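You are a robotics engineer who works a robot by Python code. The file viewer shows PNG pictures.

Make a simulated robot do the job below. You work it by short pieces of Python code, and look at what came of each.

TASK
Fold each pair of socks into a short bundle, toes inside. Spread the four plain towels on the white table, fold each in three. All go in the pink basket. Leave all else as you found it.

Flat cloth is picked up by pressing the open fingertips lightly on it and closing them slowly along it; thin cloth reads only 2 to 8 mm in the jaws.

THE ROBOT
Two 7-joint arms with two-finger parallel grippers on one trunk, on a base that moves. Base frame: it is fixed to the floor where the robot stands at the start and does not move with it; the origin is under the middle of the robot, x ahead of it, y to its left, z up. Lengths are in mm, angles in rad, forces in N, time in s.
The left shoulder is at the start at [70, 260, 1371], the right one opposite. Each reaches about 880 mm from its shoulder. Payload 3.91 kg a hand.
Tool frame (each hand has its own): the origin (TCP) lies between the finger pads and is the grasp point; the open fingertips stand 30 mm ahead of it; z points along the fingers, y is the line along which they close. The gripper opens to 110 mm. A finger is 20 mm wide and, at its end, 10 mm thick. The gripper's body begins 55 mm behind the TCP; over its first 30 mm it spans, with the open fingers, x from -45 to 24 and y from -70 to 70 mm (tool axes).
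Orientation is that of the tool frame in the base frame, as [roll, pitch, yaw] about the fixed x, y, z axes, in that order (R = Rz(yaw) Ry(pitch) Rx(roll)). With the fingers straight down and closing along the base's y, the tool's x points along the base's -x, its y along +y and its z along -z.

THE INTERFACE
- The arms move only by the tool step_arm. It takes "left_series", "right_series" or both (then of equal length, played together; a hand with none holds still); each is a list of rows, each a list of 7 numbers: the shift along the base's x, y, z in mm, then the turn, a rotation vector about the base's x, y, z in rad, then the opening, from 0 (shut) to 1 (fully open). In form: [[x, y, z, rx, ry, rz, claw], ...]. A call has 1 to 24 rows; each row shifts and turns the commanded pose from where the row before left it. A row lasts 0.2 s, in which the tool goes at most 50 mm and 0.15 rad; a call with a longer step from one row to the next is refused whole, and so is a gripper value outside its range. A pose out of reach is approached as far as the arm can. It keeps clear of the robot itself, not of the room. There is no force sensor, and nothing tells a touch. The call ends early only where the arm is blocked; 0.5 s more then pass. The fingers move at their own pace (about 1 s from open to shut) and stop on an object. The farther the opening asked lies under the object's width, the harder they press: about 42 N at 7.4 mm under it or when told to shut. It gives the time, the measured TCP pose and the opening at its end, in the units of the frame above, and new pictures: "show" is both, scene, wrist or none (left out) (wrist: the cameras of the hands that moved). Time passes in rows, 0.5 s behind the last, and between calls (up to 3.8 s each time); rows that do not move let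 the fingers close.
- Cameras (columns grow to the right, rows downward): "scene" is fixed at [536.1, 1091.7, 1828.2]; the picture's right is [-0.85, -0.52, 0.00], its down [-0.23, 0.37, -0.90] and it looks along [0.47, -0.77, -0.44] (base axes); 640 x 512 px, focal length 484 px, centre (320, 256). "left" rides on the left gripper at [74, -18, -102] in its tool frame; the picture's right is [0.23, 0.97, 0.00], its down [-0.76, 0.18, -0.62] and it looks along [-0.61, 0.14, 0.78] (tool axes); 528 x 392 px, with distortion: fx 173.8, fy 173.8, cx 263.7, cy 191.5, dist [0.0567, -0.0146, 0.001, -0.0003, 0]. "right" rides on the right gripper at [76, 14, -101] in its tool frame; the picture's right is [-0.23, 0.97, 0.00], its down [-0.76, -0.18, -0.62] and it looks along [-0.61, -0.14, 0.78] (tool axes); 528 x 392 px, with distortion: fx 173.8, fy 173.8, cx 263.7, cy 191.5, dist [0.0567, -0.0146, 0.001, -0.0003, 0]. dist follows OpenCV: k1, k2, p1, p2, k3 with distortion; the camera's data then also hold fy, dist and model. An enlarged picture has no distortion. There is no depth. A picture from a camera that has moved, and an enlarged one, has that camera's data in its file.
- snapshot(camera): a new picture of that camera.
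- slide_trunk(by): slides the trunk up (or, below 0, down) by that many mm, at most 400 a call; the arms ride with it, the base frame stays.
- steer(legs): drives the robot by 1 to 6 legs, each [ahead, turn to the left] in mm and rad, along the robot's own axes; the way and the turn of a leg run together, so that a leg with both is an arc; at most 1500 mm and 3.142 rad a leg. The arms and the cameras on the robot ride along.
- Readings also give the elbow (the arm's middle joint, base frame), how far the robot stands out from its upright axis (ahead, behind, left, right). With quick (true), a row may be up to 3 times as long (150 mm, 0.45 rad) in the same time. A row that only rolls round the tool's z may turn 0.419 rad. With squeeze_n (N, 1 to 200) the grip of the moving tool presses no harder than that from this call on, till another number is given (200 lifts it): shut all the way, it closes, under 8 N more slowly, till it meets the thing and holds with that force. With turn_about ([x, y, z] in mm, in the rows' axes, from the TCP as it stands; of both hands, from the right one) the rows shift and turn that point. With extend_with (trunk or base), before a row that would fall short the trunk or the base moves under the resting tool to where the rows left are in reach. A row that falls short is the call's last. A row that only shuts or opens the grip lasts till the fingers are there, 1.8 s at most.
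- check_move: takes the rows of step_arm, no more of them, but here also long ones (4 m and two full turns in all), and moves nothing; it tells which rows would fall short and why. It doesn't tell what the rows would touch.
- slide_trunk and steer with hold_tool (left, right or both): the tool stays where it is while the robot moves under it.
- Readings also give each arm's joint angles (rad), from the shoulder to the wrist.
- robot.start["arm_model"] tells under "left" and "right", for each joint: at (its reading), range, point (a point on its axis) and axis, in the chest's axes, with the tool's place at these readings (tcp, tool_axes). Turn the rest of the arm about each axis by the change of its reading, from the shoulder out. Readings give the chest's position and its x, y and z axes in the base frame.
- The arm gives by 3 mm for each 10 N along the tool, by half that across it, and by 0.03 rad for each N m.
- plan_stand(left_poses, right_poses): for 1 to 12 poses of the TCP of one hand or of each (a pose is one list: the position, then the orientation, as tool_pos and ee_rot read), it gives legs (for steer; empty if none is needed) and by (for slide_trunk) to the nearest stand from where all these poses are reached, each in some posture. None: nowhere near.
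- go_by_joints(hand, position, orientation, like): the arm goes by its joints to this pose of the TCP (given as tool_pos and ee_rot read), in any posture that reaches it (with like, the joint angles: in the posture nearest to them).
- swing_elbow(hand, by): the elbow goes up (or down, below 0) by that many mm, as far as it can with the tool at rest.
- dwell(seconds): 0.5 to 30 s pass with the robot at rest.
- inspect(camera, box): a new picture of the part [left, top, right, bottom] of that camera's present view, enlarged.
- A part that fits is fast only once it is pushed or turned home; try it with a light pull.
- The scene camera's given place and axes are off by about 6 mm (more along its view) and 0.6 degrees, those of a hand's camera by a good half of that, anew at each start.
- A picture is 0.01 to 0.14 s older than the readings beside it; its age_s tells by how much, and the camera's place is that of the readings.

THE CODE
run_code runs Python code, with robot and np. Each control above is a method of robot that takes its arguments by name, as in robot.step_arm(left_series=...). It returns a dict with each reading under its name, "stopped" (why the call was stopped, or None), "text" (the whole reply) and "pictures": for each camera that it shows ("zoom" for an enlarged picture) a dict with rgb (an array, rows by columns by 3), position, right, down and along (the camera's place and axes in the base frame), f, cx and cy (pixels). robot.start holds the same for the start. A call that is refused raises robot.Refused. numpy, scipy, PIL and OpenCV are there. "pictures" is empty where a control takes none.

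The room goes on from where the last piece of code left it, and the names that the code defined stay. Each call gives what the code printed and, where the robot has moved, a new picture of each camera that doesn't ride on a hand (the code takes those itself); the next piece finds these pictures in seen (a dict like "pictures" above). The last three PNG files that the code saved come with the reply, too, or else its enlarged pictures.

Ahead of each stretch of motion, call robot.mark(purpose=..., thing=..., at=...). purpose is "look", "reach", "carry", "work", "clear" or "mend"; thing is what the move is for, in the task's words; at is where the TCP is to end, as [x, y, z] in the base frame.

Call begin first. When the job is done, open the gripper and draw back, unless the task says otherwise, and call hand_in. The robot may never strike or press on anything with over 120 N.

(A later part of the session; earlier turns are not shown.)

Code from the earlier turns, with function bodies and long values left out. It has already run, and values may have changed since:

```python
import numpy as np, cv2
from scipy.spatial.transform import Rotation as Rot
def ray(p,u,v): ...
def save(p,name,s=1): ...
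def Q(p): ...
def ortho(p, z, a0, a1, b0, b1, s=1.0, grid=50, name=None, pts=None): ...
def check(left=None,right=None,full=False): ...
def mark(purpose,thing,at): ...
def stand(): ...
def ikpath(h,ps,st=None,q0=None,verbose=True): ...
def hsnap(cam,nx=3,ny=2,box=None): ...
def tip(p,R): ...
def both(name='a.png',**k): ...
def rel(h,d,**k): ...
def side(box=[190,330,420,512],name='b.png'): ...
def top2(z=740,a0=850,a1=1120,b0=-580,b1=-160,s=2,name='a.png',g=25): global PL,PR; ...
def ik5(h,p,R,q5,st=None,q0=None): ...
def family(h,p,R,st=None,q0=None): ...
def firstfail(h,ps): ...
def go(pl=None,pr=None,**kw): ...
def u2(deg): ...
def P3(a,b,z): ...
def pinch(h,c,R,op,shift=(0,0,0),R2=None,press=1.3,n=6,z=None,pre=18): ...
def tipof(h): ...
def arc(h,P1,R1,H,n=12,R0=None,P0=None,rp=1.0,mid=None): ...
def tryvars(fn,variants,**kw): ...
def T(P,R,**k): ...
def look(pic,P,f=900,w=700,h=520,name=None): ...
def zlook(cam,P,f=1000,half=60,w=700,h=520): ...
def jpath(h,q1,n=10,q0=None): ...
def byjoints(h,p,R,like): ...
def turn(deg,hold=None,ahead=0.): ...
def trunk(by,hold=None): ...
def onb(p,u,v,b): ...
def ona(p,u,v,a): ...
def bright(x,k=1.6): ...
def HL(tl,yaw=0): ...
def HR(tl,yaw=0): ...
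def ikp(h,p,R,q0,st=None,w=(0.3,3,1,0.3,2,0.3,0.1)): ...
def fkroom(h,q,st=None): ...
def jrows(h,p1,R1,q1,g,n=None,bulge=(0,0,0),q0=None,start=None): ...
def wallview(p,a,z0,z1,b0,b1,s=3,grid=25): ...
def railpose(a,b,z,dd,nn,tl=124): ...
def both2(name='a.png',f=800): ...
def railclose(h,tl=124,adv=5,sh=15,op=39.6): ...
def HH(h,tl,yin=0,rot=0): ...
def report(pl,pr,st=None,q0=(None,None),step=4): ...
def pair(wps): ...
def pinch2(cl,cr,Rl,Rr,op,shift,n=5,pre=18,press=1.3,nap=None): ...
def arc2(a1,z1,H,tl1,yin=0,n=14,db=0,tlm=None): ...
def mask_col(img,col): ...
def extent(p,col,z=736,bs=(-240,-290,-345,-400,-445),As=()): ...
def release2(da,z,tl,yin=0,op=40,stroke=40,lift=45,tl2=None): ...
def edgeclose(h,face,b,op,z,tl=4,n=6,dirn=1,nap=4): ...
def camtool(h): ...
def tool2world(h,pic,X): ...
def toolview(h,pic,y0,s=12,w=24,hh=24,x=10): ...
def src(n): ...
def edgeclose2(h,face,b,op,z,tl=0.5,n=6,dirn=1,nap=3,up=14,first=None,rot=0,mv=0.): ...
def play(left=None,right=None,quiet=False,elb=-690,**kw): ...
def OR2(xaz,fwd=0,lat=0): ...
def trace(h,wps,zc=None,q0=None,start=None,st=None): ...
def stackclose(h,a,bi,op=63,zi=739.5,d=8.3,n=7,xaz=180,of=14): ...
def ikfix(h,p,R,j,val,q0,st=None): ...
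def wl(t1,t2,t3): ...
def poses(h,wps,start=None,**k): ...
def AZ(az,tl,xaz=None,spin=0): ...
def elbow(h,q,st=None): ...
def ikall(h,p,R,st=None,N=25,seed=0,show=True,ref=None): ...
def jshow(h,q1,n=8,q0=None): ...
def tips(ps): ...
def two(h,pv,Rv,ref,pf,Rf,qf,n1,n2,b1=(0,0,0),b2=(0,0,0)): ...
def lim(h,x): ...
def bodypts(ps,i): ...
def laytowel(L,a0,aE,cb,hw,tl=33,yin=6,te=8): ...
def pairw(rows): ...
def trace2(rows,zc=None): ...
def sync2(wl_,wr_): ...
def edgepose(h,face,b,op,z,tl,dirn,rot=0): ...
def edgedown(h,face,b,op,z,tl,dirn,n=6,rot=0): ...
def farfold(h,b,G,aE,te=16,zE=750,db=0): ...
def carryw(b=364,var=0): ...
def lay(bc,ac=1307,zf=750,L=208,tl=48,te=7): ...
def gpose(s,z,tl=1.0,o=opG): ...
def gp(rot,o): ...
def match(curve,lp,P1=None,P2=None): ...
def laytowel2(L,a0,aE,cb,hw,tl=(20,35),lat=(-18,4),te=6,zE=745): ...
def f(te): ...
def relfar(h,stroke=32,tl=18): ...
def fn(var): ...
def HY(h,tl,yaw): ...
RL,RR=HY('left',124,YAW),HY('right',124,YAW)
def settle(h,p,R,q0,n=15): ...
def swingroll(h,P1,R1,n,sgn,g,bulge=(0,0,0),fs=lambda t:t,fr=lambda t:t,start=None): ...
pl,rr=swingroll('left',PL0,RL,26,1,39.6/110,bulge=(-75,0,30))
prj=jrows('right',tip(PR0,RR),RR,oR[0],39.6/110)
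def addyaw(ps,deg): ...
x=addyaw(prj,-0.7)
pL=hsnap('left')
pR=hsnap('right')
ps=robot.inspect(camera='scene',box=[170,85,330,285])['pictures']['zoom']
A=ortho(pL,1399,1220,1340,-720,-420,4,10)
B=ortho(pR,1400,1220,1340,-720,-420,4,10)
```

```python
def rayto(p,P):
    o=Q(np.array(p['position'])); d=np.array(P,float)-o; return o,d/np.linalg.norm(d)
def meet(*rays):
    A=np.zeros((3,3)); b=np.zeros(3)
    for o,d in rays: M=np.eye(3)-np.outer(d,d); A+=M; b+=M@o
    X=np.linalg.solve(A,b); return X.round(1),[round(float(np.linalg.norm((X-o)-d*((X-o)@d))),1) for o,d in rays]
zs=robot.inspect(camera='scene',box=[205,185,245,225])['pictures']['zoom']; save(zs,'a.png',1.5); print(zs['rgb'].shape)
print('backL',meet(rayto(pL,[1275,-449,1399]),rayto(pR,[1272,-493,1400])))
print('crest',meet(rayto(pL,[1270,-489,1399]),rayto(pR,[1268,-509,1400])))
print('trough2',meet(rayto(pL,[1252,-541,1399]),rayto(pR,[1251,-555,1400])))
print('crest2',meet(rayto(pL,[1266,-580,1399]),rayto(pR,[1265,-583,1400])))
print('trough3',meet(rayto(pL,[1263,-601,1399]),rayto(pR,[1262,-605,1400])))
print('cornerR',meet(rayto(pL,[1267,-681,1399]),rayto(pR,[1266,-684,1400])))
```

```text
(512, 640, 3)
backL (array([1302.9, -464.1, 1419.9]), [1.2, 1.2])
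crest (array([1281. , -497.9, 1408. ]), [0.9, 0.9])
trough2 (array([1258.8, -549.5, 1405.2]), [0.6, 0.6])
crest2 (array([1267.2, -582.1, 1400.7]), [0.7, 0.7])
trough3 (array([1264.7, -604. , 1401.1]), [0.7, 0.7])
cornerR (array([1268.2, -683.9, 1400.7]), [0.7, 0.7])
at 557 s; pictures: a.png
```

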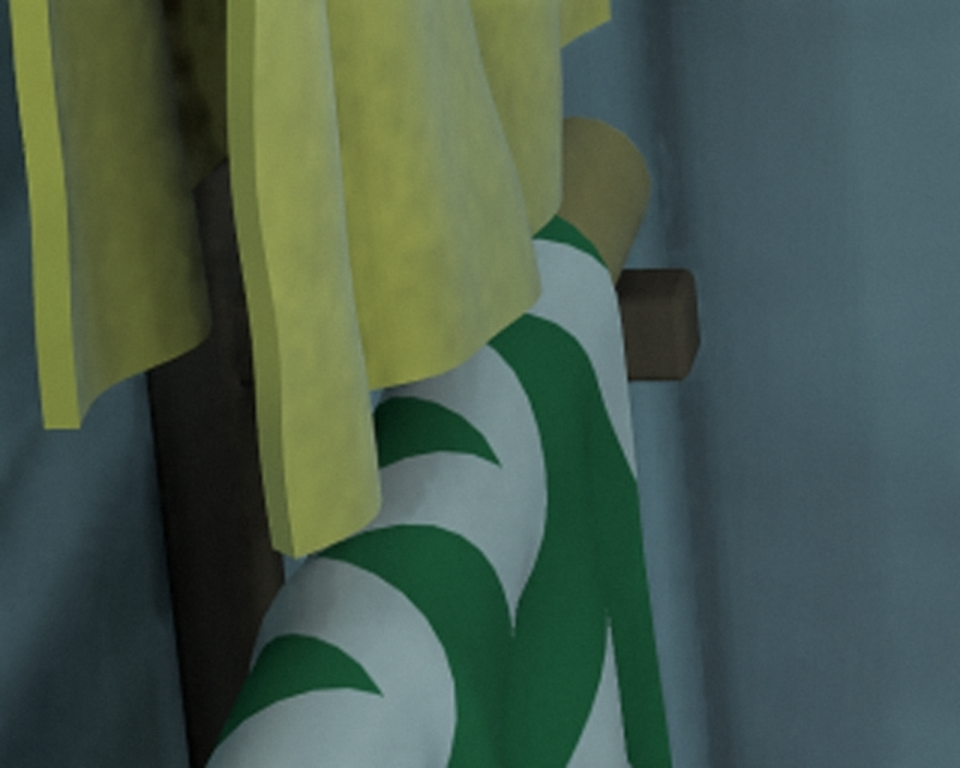

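```python
def sray(p,u,v):
    o,d=ray(p,u,v); d=Q(d); return Q(o),d/np.linalg.norm(d)
def off(r,X): o,d=r; X=np.array(X,float); return (X-o)-d*((X-o)@d)
rb=sray(zs,62/1.5,428/1.5); rf=sray(zs,284/1.5,553/1.5); rr_=sray(zs,608/1.5,20/1.5)
print('offsets',off(rb,[1302.9,-464.1,1419.9]).round(1),off(rr_,[1268.2,-683.9,1400.7]).round(1))
e=off(rb,[1302.9,-464.1,1419.9])
print('front left corner',meet((rf[0]+e,rf[1]),rayto(pL,[1266,-453,1399])))
rt=sray(zs,378/1.5,512/1.5)
print('trough',meet((rt[0]+e,rt[1]),rayto(pL,[1258,-467,1399])))
```

```text
offsets [ 5.5  4.2 -8. ] [ 5.7  4.1 -9.8]
front left corner (array([1275.5, -458.2, 1405.6]), [0.3, 0.3])
trough (array([1266.4, -472.7, 1405.3]), [0.1, 0.1])
at 557 s; pictures: none, as the robot has not moved
```

```python
GL=railpose(1269,-480,1405,22,13); GR=railpose(1272,-667,1400.5,22,13)
mark('reach','yellow towel',GL)
fl,fr=RL.apply([0,0,1]),RR.apply([0,0,1])
pl=poses('left',[T(GL-57*fl,RL,n=3),T(GL,RL,n=4)]); pr=poses('right',[T(GR-57*fr,RR,n=3),T(GR,RR,n=4)])
report(pl,pr)
go(pl,pr)
both2('a.png',700)
ps=robot.inspect(camera='scene',box=[190,160,290,260])['pictures']['zoom']; save(ps,'b.png',1.5)
```

```text
left maxerr 0.0 elbow b -219.0 -183.0 q2min -0.09 |q5|max 0.92 q6min -0.11 end [ 0.82 -0.09 -0.85  1.4   0.8  -0.11 -1.65] [ 945. -219. 1184.]
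right maxerr 0.0 elbow b -659.0 -658.0 q2min 0.01 |q5|max 0.55 q6min -0.04 end [ 0.73  0.01 -0.44  1.46  0.48 -0.03 -1.4 ] [ 839. -659. 1161.]
every row is in reach
left pos [1255.8 -472.8 1410.5] err [-0.1  0.8 -0.8] rerr 0.002 open 39.4 elbow [ 944. -218. 1182.] q [0.812, -0.091, -0.84, 1.412, 0.792, -0.11, -1.653]
right pos [1258.9 -659.6 1407. ] err [-0.1  0.9  0.2] rerr 0.006 open 40.0 elbow [ 839. -660. 1161.] q [0.728, 0.009, -0.442, 1.459, 0.478, -0.037, -1.4]
t 559.5 base [ 552. -344.] hd -11.7 chest z 1425.1 out [800.0, 280.0, 320.0, 320.0]
at 559 s; pictures: scene, a.png, b.png
```

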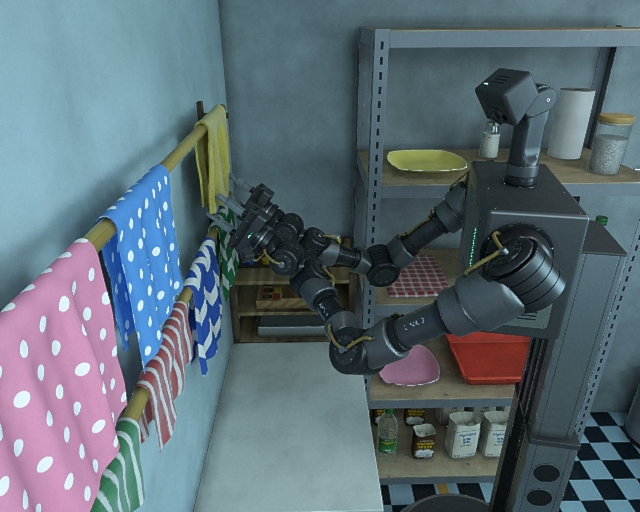

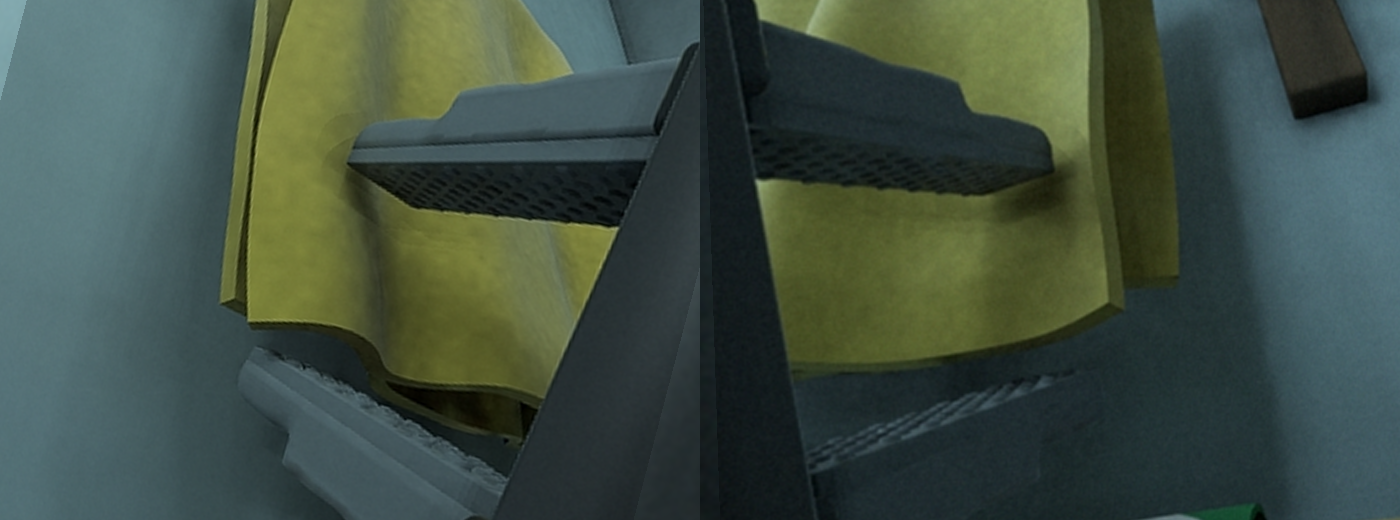

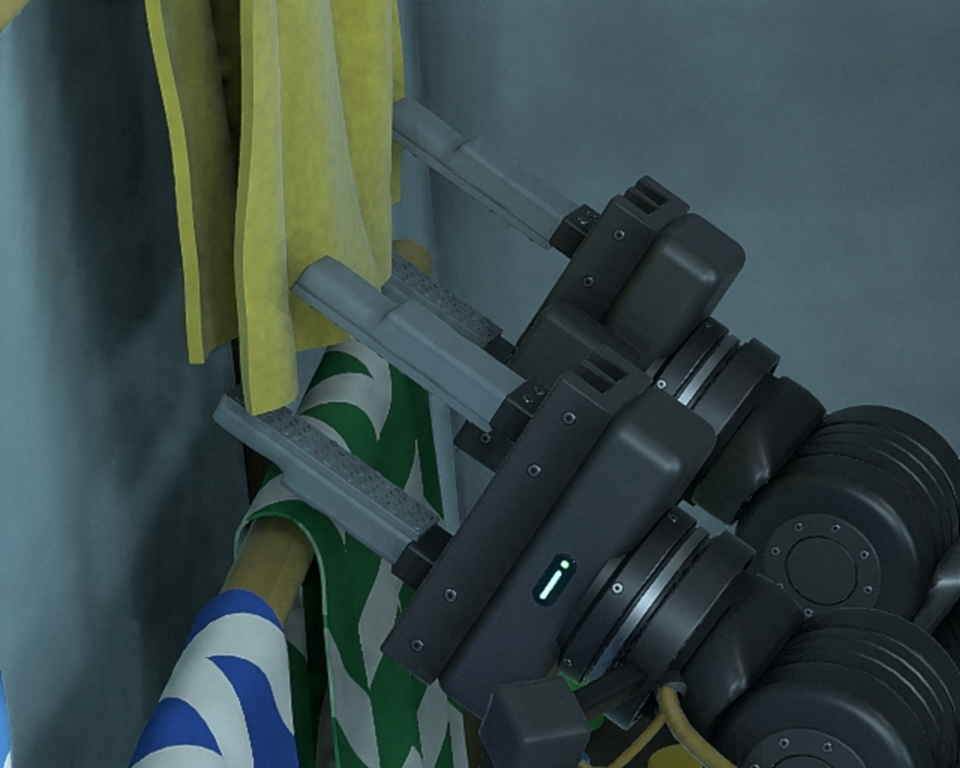

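```python
pl=railclose('left',adv=5); pr=railclose('right',adv=5)
go(pl,pr)
both2('a.png',700)
ps=robot.inspect(camera='scene',box=[190,160,290,260])['pictures']['zoom']; save(ps,'b.png',1.5)
```

```text
every row is in reach
left pos [1252.8 -473.3 1423.3] err [ 0.2  0.3 -0.4] rerr 0.002 open 2.9 elbow [ 946. -220. 1186.] q [0.824, -0.094, -0.836, 1.438, 0.792, -0.141, -1.676]
right pos [1256.1 -660.  1419.4] err [0.6 0.6 0.2] rerr 0.005 open 2.9 elbow [ 841. -661. 1164.] q [0.738, 0.012, -0.44, 1.487, 0.475, -0.073, -1.41]
t 561.2 base [ 552. -344.] hd -11.7 chest z 1425.1 out [780.0, 280.0, 320.0, 320.0]
at 561 s; pictures: scene, a.png, b.png
```

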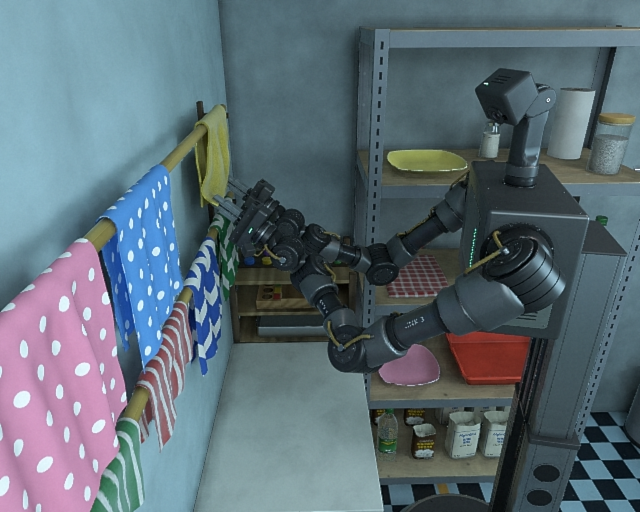

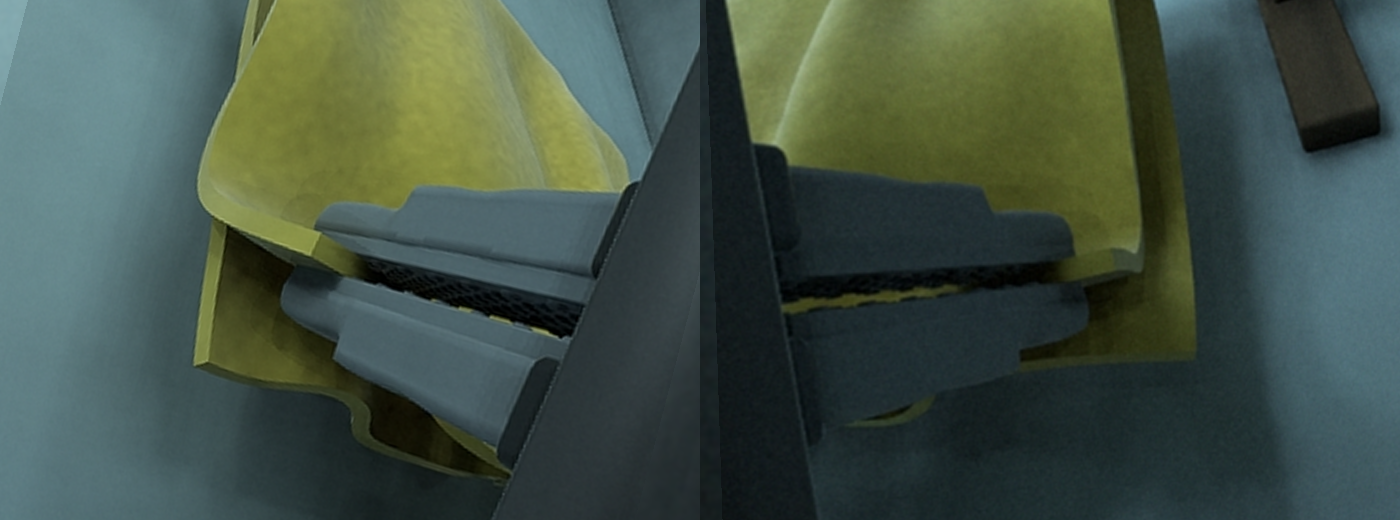

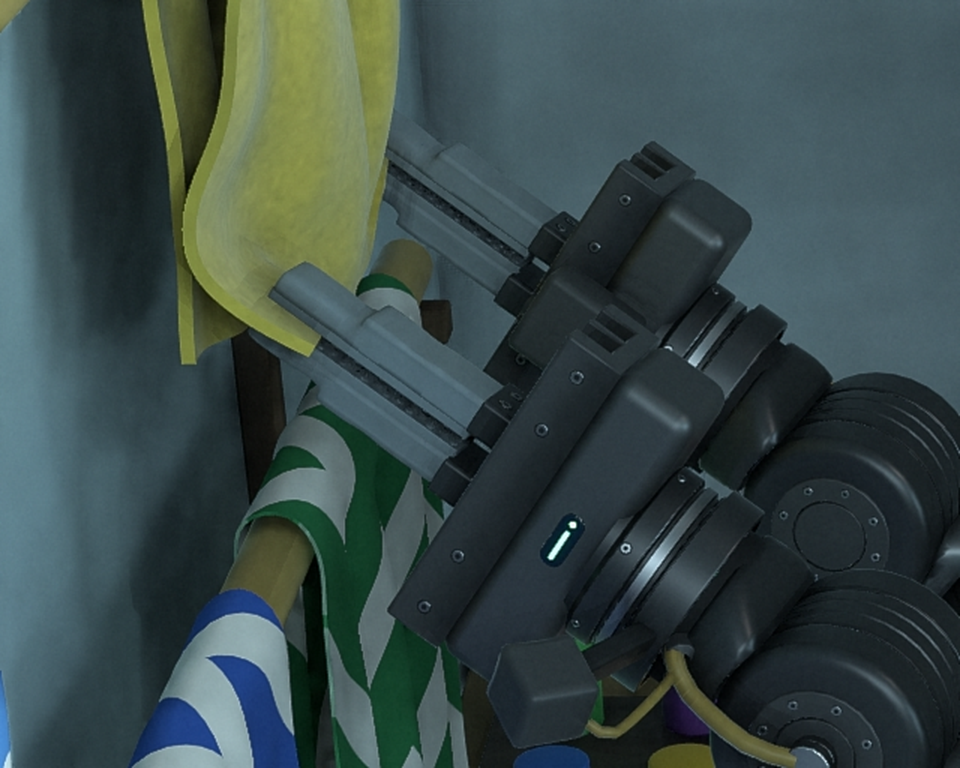

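```python
mark('carry','yellow towel',[1300,-330,745])
def pairr(a,cb,hw,z,tl,yin,rot,n):
    d=u2(90+rot); c=P3(a,cb,z)
    return T(c+d*hw,HH('left',tl,yin[0],rot),n=n),T(c-d*hw,HH('right',tl,yin[1],rot),n=n)
print(tipof('left'),tipof('right'))
w1=pairr(1235,-562,96,1452,122,(11,-11),-4,3); w2=pairr(1150,-530,98,1470,116,(8,-5),-11,4)
pl,pr=sync2([w1[0],w2[0]],[w1[1],w2[1]])
report(pl,pr)
go(pl,pr)
both2('a.png',700)
ps=robot.inspect(camera='scene',box=[170,85,350,265])['pictures']['zoom']; save(ps,'b.png',1.5)
```

```text
[1276.5814253  -480.         1440.51529591] [1279.5814253  -667.         1436.01529591]
left maxerr 0.0 elbow b -217.0 -199.0 q2min -0.09 |q5|max 0.9 q6min -0.57 end [ 0.69 -0.06 -0.85  2.05  0.9  -0.57 -1.99] [ 916. -201. 1148.]
right maxerr 0.0 elbow b -664.0 -611.0 q2min -0.09 |q5|max 0.72 q6min -0.58 end [ 0.55 -0.09 -0.51  2.18  0.72 -0.58 -2.04] [ 794. -611. 1119.]
every row is in reach
left pos [1142.8 -424.5 1457.2] err [-0.4  0.6  0.4] rerr 0.005 open 2.9 elbow [ 919. -199. 1150.] q [0.698, -0.052, -0.862, 2.053, 0.915, -0.569, -1.993]
right pos [1105.8 -618.5 1456.6] err [ 0.4  0.2 -0.2] rerr 0.005 open 2.6 elbow [ 795. -613. 1119.] q [0.553, -0.08, -0.52, 2.173, 0.724, -0.572, -2.033]
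t 563.8 base [ 552. -344.] hd -11.7 chest z 1425.0 out [630.0, 280.0, 320.0, 320.0]
at 564 s; pictures: scene, a.png, b.png
```

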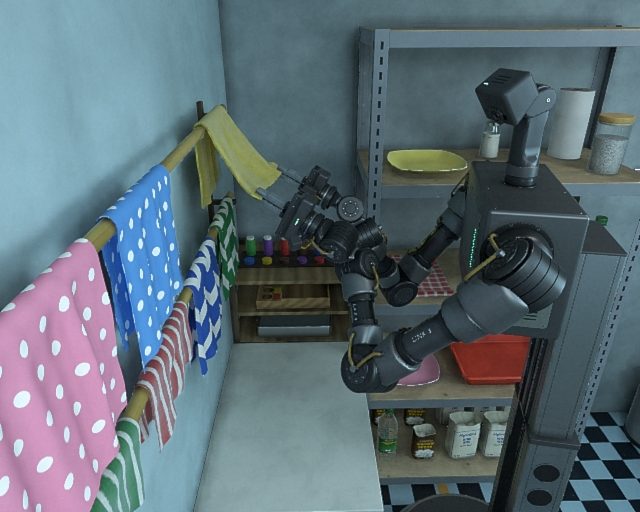

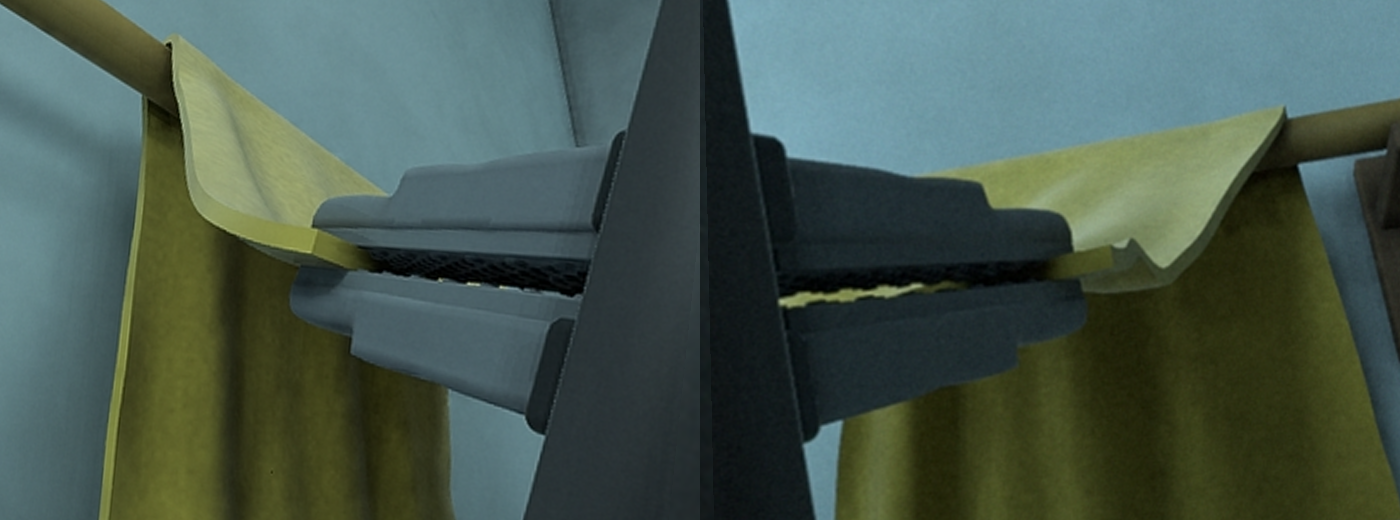

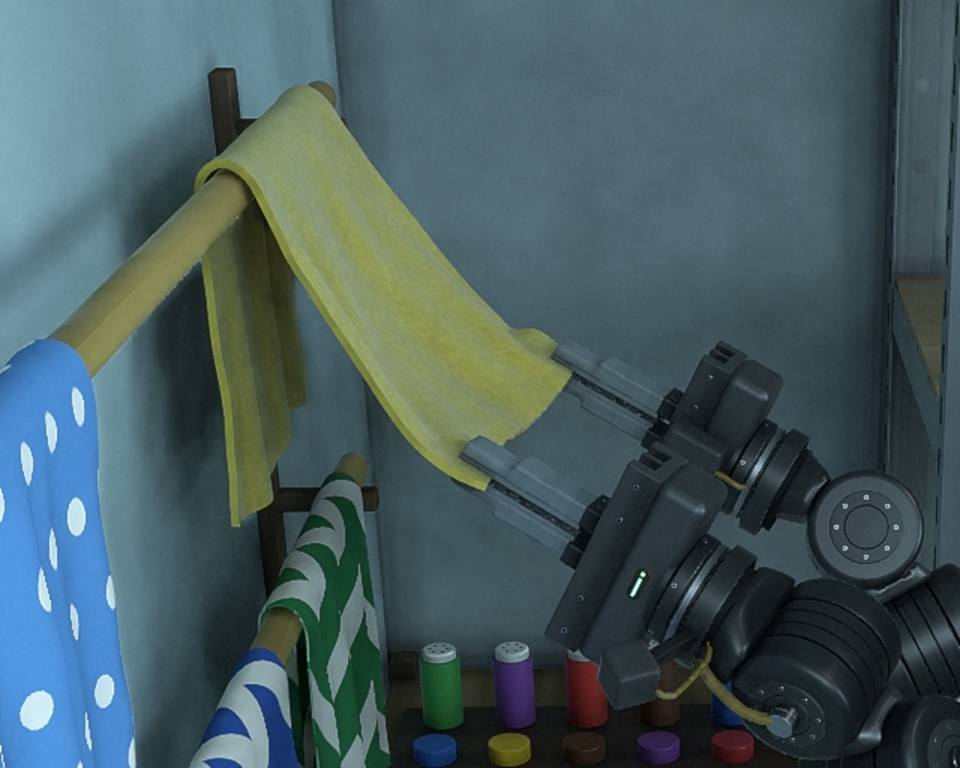

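```python
turn(11.3,ahead=-260)
print(stand(),tipof('left'),tipof('right'))
both2('a.png',400)
ps=robot.inspect(camera='scene',box=[170,85,470,385])['pictures']['zoom']; save(ps,'b.png',1.5)
```

```text
left pos [ 891.8 -281.  1455.8] err [0. 0. 0.] rerr 0.000 open 2.9 elbow [ 626. -104. 1149.] q [0.698, -0.056, -0.86, 2.056, 0.916, -0.576, -1.997]
right pos [ 893.2 -478.7 1455. ] err [0. 0. 0.] rerr 0.000 open 2.6 elbow [ 584. -534. 1119.] q [0.553, -0.08, -0.52, 2.173, 0.724, -0.572, -2.037]
t 566.0 base [ 295. -314.] hd -0.7 chest z 1425.0 out [630.0, 280.0, 320.0, 320.0]
(np.float64(299.34187517680624), np.float64(-316.71198550991613), np.float64(-0.6716592521869801), np.float64(1425.0)) [ 918.57289557 -284.74243769 1468.85142127] [ 920.10855289 -480.99815061 1468.14242237]
at 567 s; pictures: scene, a.png, b.png
```

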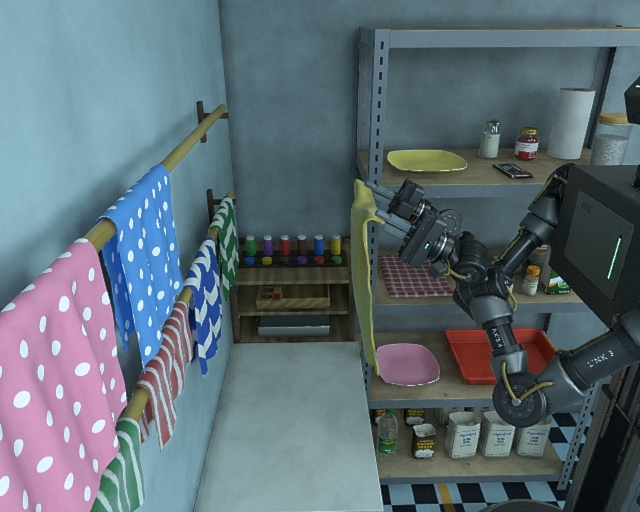

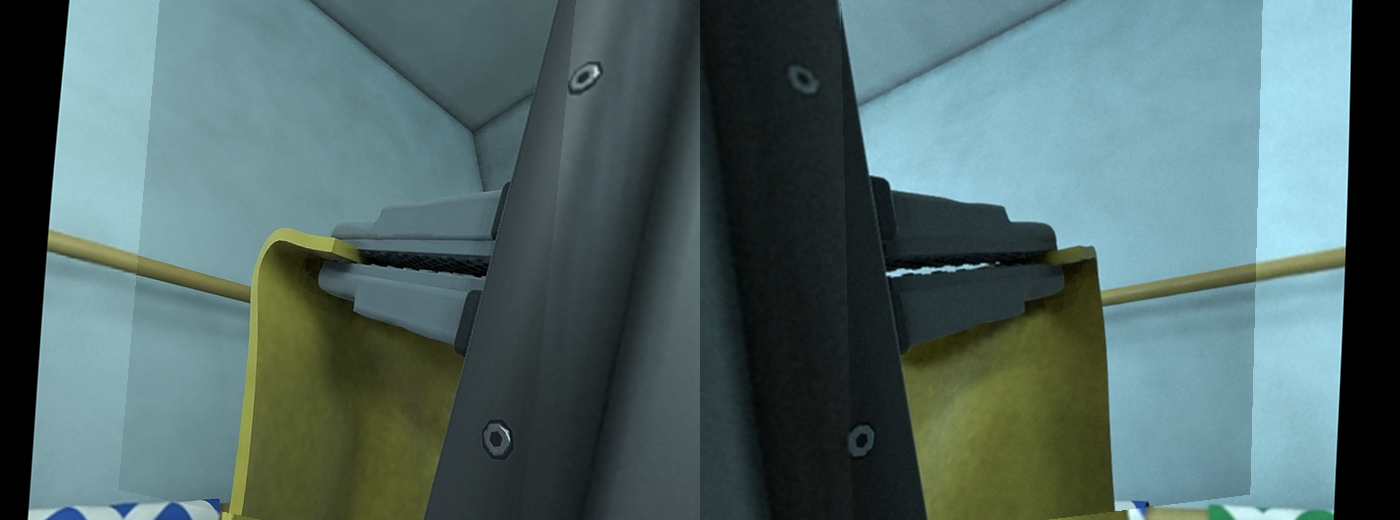

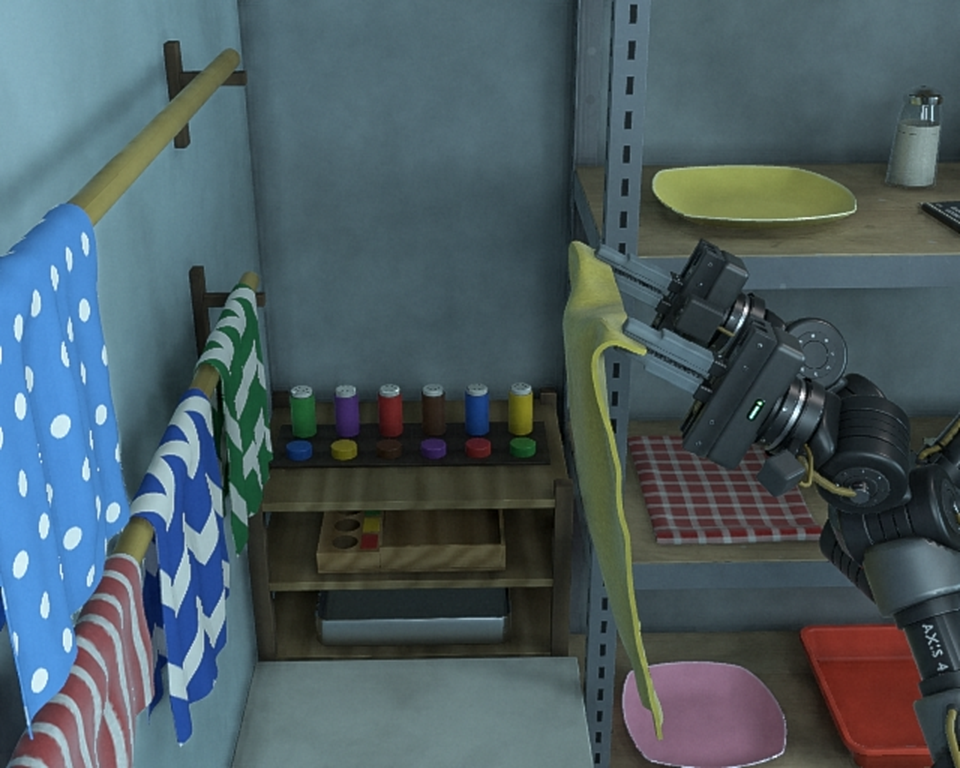

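```python
print('bottom-left',[onb(ps,660/1.5,738/1.5,b).round() for b in (-255,-265,-275)],'top corner',onb(ps,645/1.5,352/1.5,-264).round())
ps2=robot.inspect(camera='scene',box=[170,85,470,385])['pictures']['zoom']; save(ps2,'b.png',1.5)
pL=hsnap('left'); pR=hsnap('right')
save(np.hstack([wallview(pL,935,980,1500,-560,-200,1.6),wallview(pR,935,980,1500,-560,-200,1.6)]),'a.png')
CB=-331
pl,pr=pair([(895,-362,99,1335,102,(12,0),6),(848,CB,101,1180,90,(15,4),5),(830,CB,101,1040,74,(16,9),4),(835,CB,101,972,36,(17,15),6)])
print(len(pl),len(pr)); report(pl,pr)
for h,x in(('left',pl),('right',pr)):
    o=ikpath(h,x,None,None,verbose=False)
    for k in range(2,len(x),3): print(h,tips(x)[k].round(),o[k][0].round(2),'%.1f'%o[k][1],o[k][2].round())
print(check(pl,pr)['text'][:400])
```

```text
bottom-left [array([ 860., -255., 1097.]), array([ 858., -265., 1088.]), array([ 856., -275., 1080.])] top corner [ 894. -264. 1468.]
21 21
left maxerr 0.0 elbow b -96.0 59.0 q2min -0.03 |q5|max 0.92 q6min -1.37 end [ 0.14  0.06 -0.48  1.89  0.06 -1.37 -1.17] [ 452.  -50. 1054.]
right maxerr 0.0 elbow b -625.0 -536.0 q2min -0.08 |q5|max 0.74 q6min -1.36 end [ 0.1  -0.02 -0.41  1.89  0.3  -1.36 -1.53] [ 433. -558. 1052.]
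left [ 907. -274. 1402.] [ 0.57  0.02 -0.89  2.13  0.92 -0.62 -1.97] 0.0 [ 594.  -77. 1118.]
left [ 895. -263. 1335.] [ 0.47  0.11 -0.91  2.17  0.9  -0.66 -1.89] 0.0 [ 560.  -44. 1096.]
left [ 867. -243. 1242.] [ 0.31  0.25 -0.96  2.19  0.87 -0.61 -1.74] 0.0 [ 505.    9. 1076.]
left [ 844. -230. 1145.] [ 0.2   0.36 -1.01  2.13  0.82 -0.58 -1.56] 0.0 [ 463.   49. 1072.]
left [ 830. -230. 1040.] [ 0.15  0.38 -1.03  1.98  0.74 -0.61 -1.35] 0.0 [ 444.   59. 1071.]
left [ 834. -230. 1005.] [ 0.22  0.35 -0.94  1.98  0.54 -1.04 -1.18] 0.0 [ 470.   46. 1073.]
left [ 835. -230.  972.] [ 0.14  0.06 -0.48  1.89  0.06 -1.37 -1.17] 0.0 [ 452.  -50. 1054.]
right [ 908. -471. 1402.] [ 0.42 -0.06 -0.56  2.22  0.74 -0.6  -2.05] 0.0 [ 543. -539. 1091.]
right [ 895. -461. 1335.] [ 0.29 -0.04 -0.59  2.23  0.74 -0.62 -2.04] 0.0 [ 500. -548. 1071.]
right [ 867. -444. 1242.] [ 0.12  0.02 -0.66  2.21  0.72 -0.54 -1.96] 0.0 [ 435. -566. 1052.]
right [ 844. -432. 1145.] [-0.    0.09 -0.7   2.12  0.69 -0.51 -1.81] 0.0 [ 388. -592. 1046.]
right [ 830. -432. 1040.] [-0.05  0.18 -0.69  1.99  0.57 -0.56 -1.58] 0.0 [ 370. -625. 1048.]
right [ 834. -432. 1005.] [ 0.03  0.13 -0.63  1.99  0.51 -1.   -1.54] 0.0 [ 404. -611. 1049.]
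right [ 835. -432.  972.] [ 0.1  -0.02 -0.41  1.89  0.3  -1.36 -1.53] 0.0 [ 433. -558. 1052.]
every row is in reach
every row is in reach
at 573 s; pictures: scene, b.png, a.png
```

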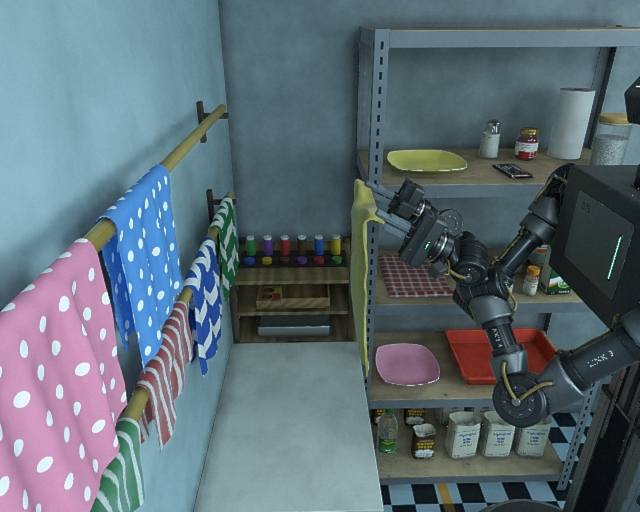

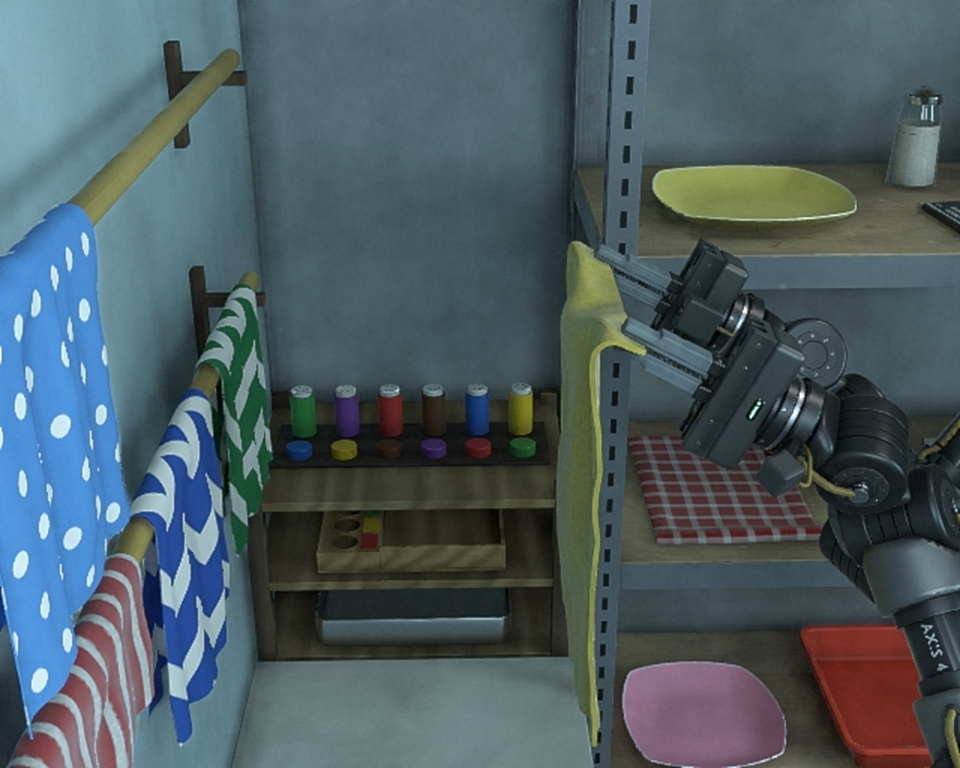

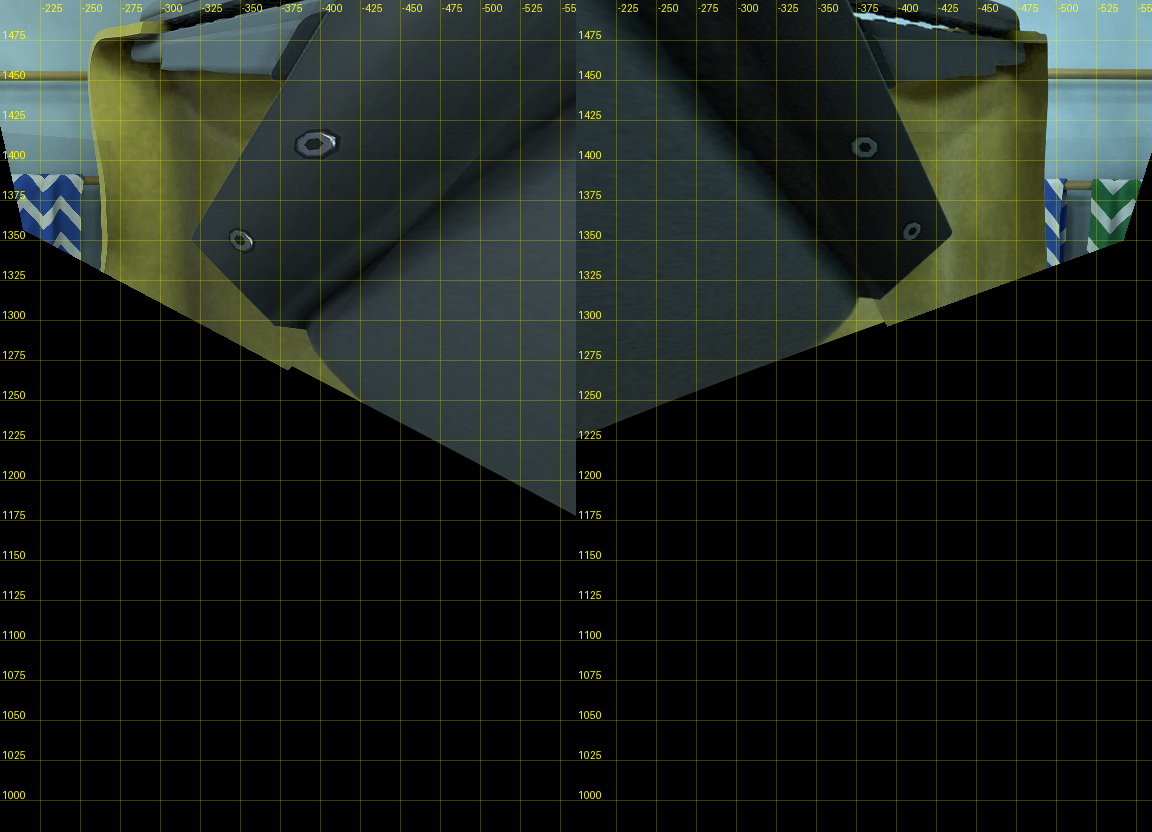

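```python
pl,pr=pair([(862,-356,99,1345,104,(12,0),6),(828,CB,101,1185,90,(15,4),6),(828,CB,101,1040,74,(16,9),5),(835,CB,101,972,36,(17,15),6)])
print(len(pl)); report(pl,pr)
go(pl,pr)
both2('a.png',400)
side([250,330,480,512],'b.png')
```

```text
23
left maxerr 0.0 elbow b -97.0 61.0 q2min -0.03 |q5|max 0.95 q6min -1.37 end [ 0.14  0.06 -0.48  1.89  0.05 -1.37 -1.16] [ 452.  -49. 1054.]
right maxerr 0.0 elbow b -627.0 -530.0 q2min -0.09 |q5|max 0.77 q6min -1.36 end [ 0.1  -0.02 -0.41  1.89  0.3  -1.36 -1.53] [ 433. -559. 1052.]
every row is in reach
left pos [ 816.4 -224.5  997.2] err [-1.7  0.3  0.9] rerr 0.002 open 2.9 elbow [ 457.  -36. 1057.] q [0.162, 0.094, -0.473, 1.885, -0.136, -1.367, -0.965]
right pos [ 814.6 -435.7  997.8] err [-3.4  0.8  1.5] rerr 0.004 open 2.6 elbow [ 432. -566. 1052.] q [0.106, 0.002, -0.421, 1.901, 0.26, -1.368, -1.47]
t 578.9 base [ 295. -314.] hd -0.7 chest z 1425.2 out [550.0, 280.0, 350.0, 320.0]
at 580 s; pictures: scene, a.png, b.png
```

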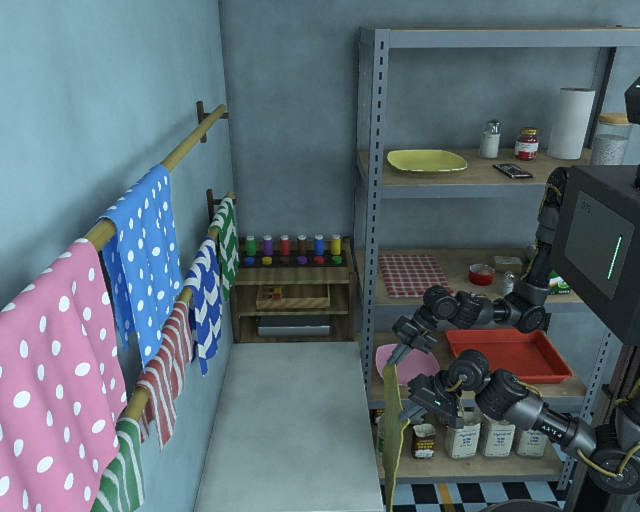

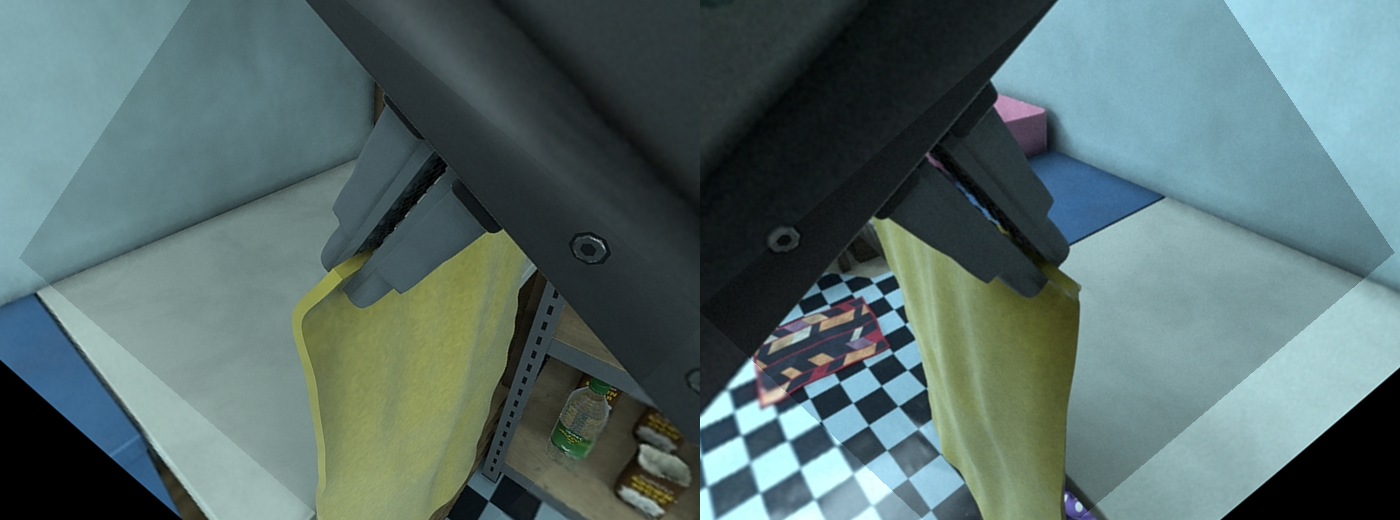

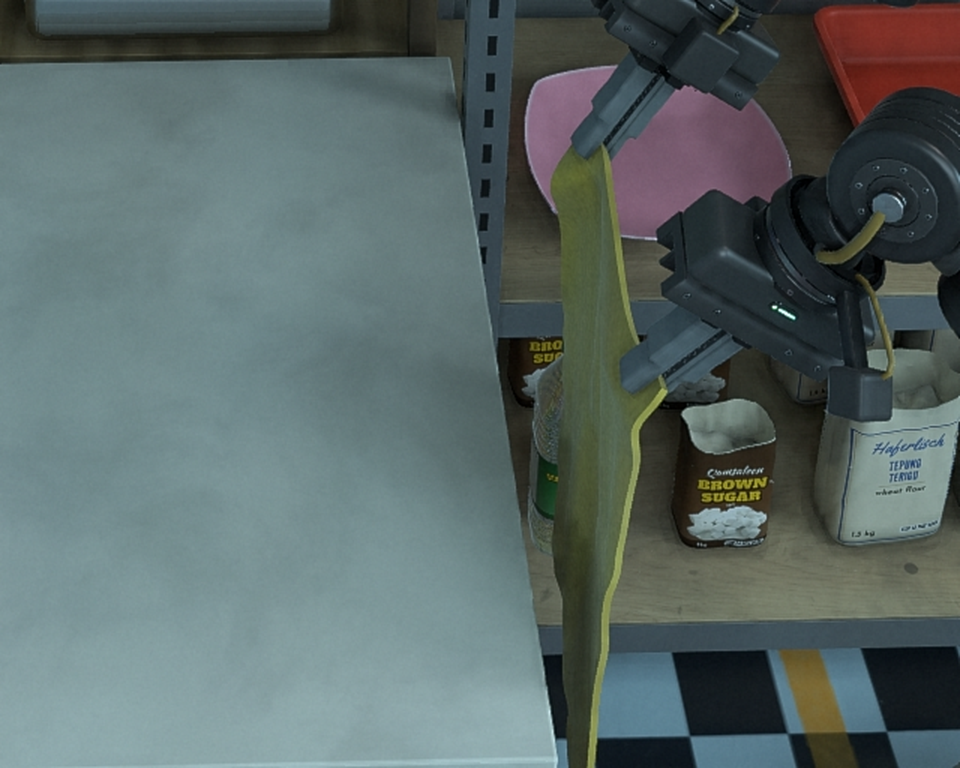

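```python
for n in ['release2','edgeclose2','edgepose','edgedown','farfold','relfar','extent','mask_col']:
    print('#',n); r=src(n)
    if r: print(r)
trunk(-195)
turn(0.0,ahead=258)
print(stand(),tipof('left'),tipof('right'))
side([200,330,480,512],'b.png')
top2(z=736,a0=830,a1=1200,b0=-520,b1=-150,s=1.8,name='a.png')
```

```text
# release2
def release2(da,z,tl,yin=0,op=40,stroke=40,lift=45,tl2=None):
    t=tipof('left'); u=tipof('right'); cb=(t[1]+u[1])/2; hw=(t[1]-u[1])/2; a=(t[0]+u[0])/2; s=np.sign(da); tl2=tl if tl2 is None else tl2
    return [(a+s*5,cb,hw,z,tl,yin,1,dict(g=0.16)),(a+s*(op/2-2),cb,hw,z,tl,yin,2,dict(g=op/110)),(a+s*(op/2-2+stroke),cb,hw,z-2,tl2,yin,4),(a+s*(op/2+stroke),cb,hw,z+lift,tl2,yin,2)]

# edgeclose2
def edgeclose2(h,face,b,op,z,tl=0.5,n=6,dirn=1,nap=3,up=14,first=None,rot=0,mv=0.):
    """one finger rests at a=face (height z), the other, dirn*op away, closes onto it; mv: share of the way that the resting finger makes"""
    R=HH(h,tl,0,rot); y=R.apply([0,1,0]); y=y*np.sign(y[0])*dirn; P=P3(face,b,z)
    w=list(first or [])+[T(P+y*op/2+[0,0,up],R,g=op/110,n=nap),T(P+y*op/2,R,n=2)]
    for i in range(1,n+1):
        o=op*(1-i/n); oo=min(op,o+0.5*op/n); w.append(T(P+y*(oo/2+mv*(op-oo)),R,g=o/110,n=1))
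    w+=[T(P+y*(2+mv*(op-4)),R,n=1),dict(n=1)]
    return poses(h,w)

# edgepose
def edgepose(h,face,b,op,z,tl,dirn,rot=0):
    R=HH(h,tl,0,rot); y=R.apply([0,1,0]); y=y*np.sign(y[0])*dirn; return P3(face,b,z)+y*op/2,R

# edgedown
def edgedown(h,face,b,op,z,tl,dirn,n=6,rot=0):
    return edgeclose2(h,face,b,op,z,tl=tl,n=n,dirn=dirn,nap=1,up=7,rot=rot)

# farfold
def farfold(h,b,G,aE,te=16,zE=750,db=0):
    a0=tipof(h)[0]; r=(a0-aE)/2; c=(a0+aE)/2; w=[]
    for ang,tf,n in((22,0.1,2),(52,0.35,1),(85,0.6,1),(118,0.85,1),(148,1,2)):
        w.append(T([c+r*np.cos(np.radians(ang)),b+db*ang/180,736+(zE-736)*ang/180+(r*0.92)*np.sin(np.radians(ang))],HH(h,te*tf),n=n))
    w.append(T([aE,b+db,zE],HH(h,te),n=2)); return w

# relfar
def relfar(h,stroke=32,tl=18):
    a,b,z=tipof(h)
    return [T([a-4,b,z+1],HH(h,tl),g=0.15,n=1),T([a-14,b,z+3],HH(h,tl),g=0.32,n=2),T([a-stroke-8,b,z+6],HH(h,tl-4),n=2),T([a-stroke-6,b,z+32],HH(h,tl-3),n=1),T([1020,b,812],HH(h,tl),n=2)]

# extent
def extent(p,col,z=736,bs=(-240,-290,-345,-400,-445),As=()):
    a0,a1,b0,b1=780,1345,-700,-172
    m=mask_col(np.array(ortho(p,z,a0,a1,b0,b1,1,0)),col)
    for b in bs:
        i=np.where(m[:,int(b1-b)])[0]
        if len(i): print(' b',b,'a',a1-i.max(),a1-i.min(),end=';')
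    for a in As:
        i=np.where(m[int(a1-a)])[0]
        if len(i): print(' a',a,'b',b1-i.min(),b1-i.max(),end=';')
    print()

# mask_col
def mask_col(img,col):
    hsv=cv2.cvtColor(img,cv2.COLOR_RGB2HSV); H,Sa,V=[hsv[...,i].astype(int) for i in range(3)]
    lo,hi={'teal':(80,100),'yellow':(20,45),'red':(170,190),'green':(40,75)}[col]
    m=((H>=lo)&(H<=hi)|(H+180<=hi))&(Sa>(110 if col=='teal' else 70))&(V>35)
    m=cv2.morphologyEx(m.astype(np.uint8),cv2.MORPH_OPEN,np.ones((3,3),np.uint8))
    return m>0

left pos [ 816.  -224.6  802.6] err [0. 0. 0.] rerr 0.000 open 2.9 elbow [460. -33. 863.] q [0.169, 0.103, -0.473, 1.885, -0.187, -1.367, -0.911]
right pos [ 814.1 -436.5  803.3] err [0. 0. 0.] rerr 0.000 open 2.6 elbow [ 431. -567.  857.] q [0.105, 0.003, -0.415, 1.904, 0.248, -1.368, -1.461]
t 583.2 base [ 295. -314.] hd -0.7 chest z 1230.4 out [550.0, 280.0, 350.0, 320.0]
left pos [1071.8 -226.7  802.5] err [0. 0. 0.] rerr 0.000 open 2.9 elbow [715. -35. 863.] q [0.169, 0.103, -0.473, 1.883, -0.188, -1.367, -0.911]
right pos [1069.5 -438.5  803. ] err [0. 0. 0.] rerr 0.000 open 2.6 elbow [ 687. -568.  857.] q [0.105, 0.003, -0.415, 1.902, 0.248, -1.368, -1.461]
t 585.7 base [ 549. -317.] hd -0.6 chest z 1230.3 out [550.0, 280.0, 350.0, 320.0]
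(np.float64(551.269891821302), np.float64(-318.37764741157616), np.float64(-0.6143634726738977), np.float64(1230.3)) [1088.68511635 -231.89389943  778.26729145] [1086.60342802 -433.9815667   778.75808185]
at 588 s; pictures: scene, b.png, a.png
```

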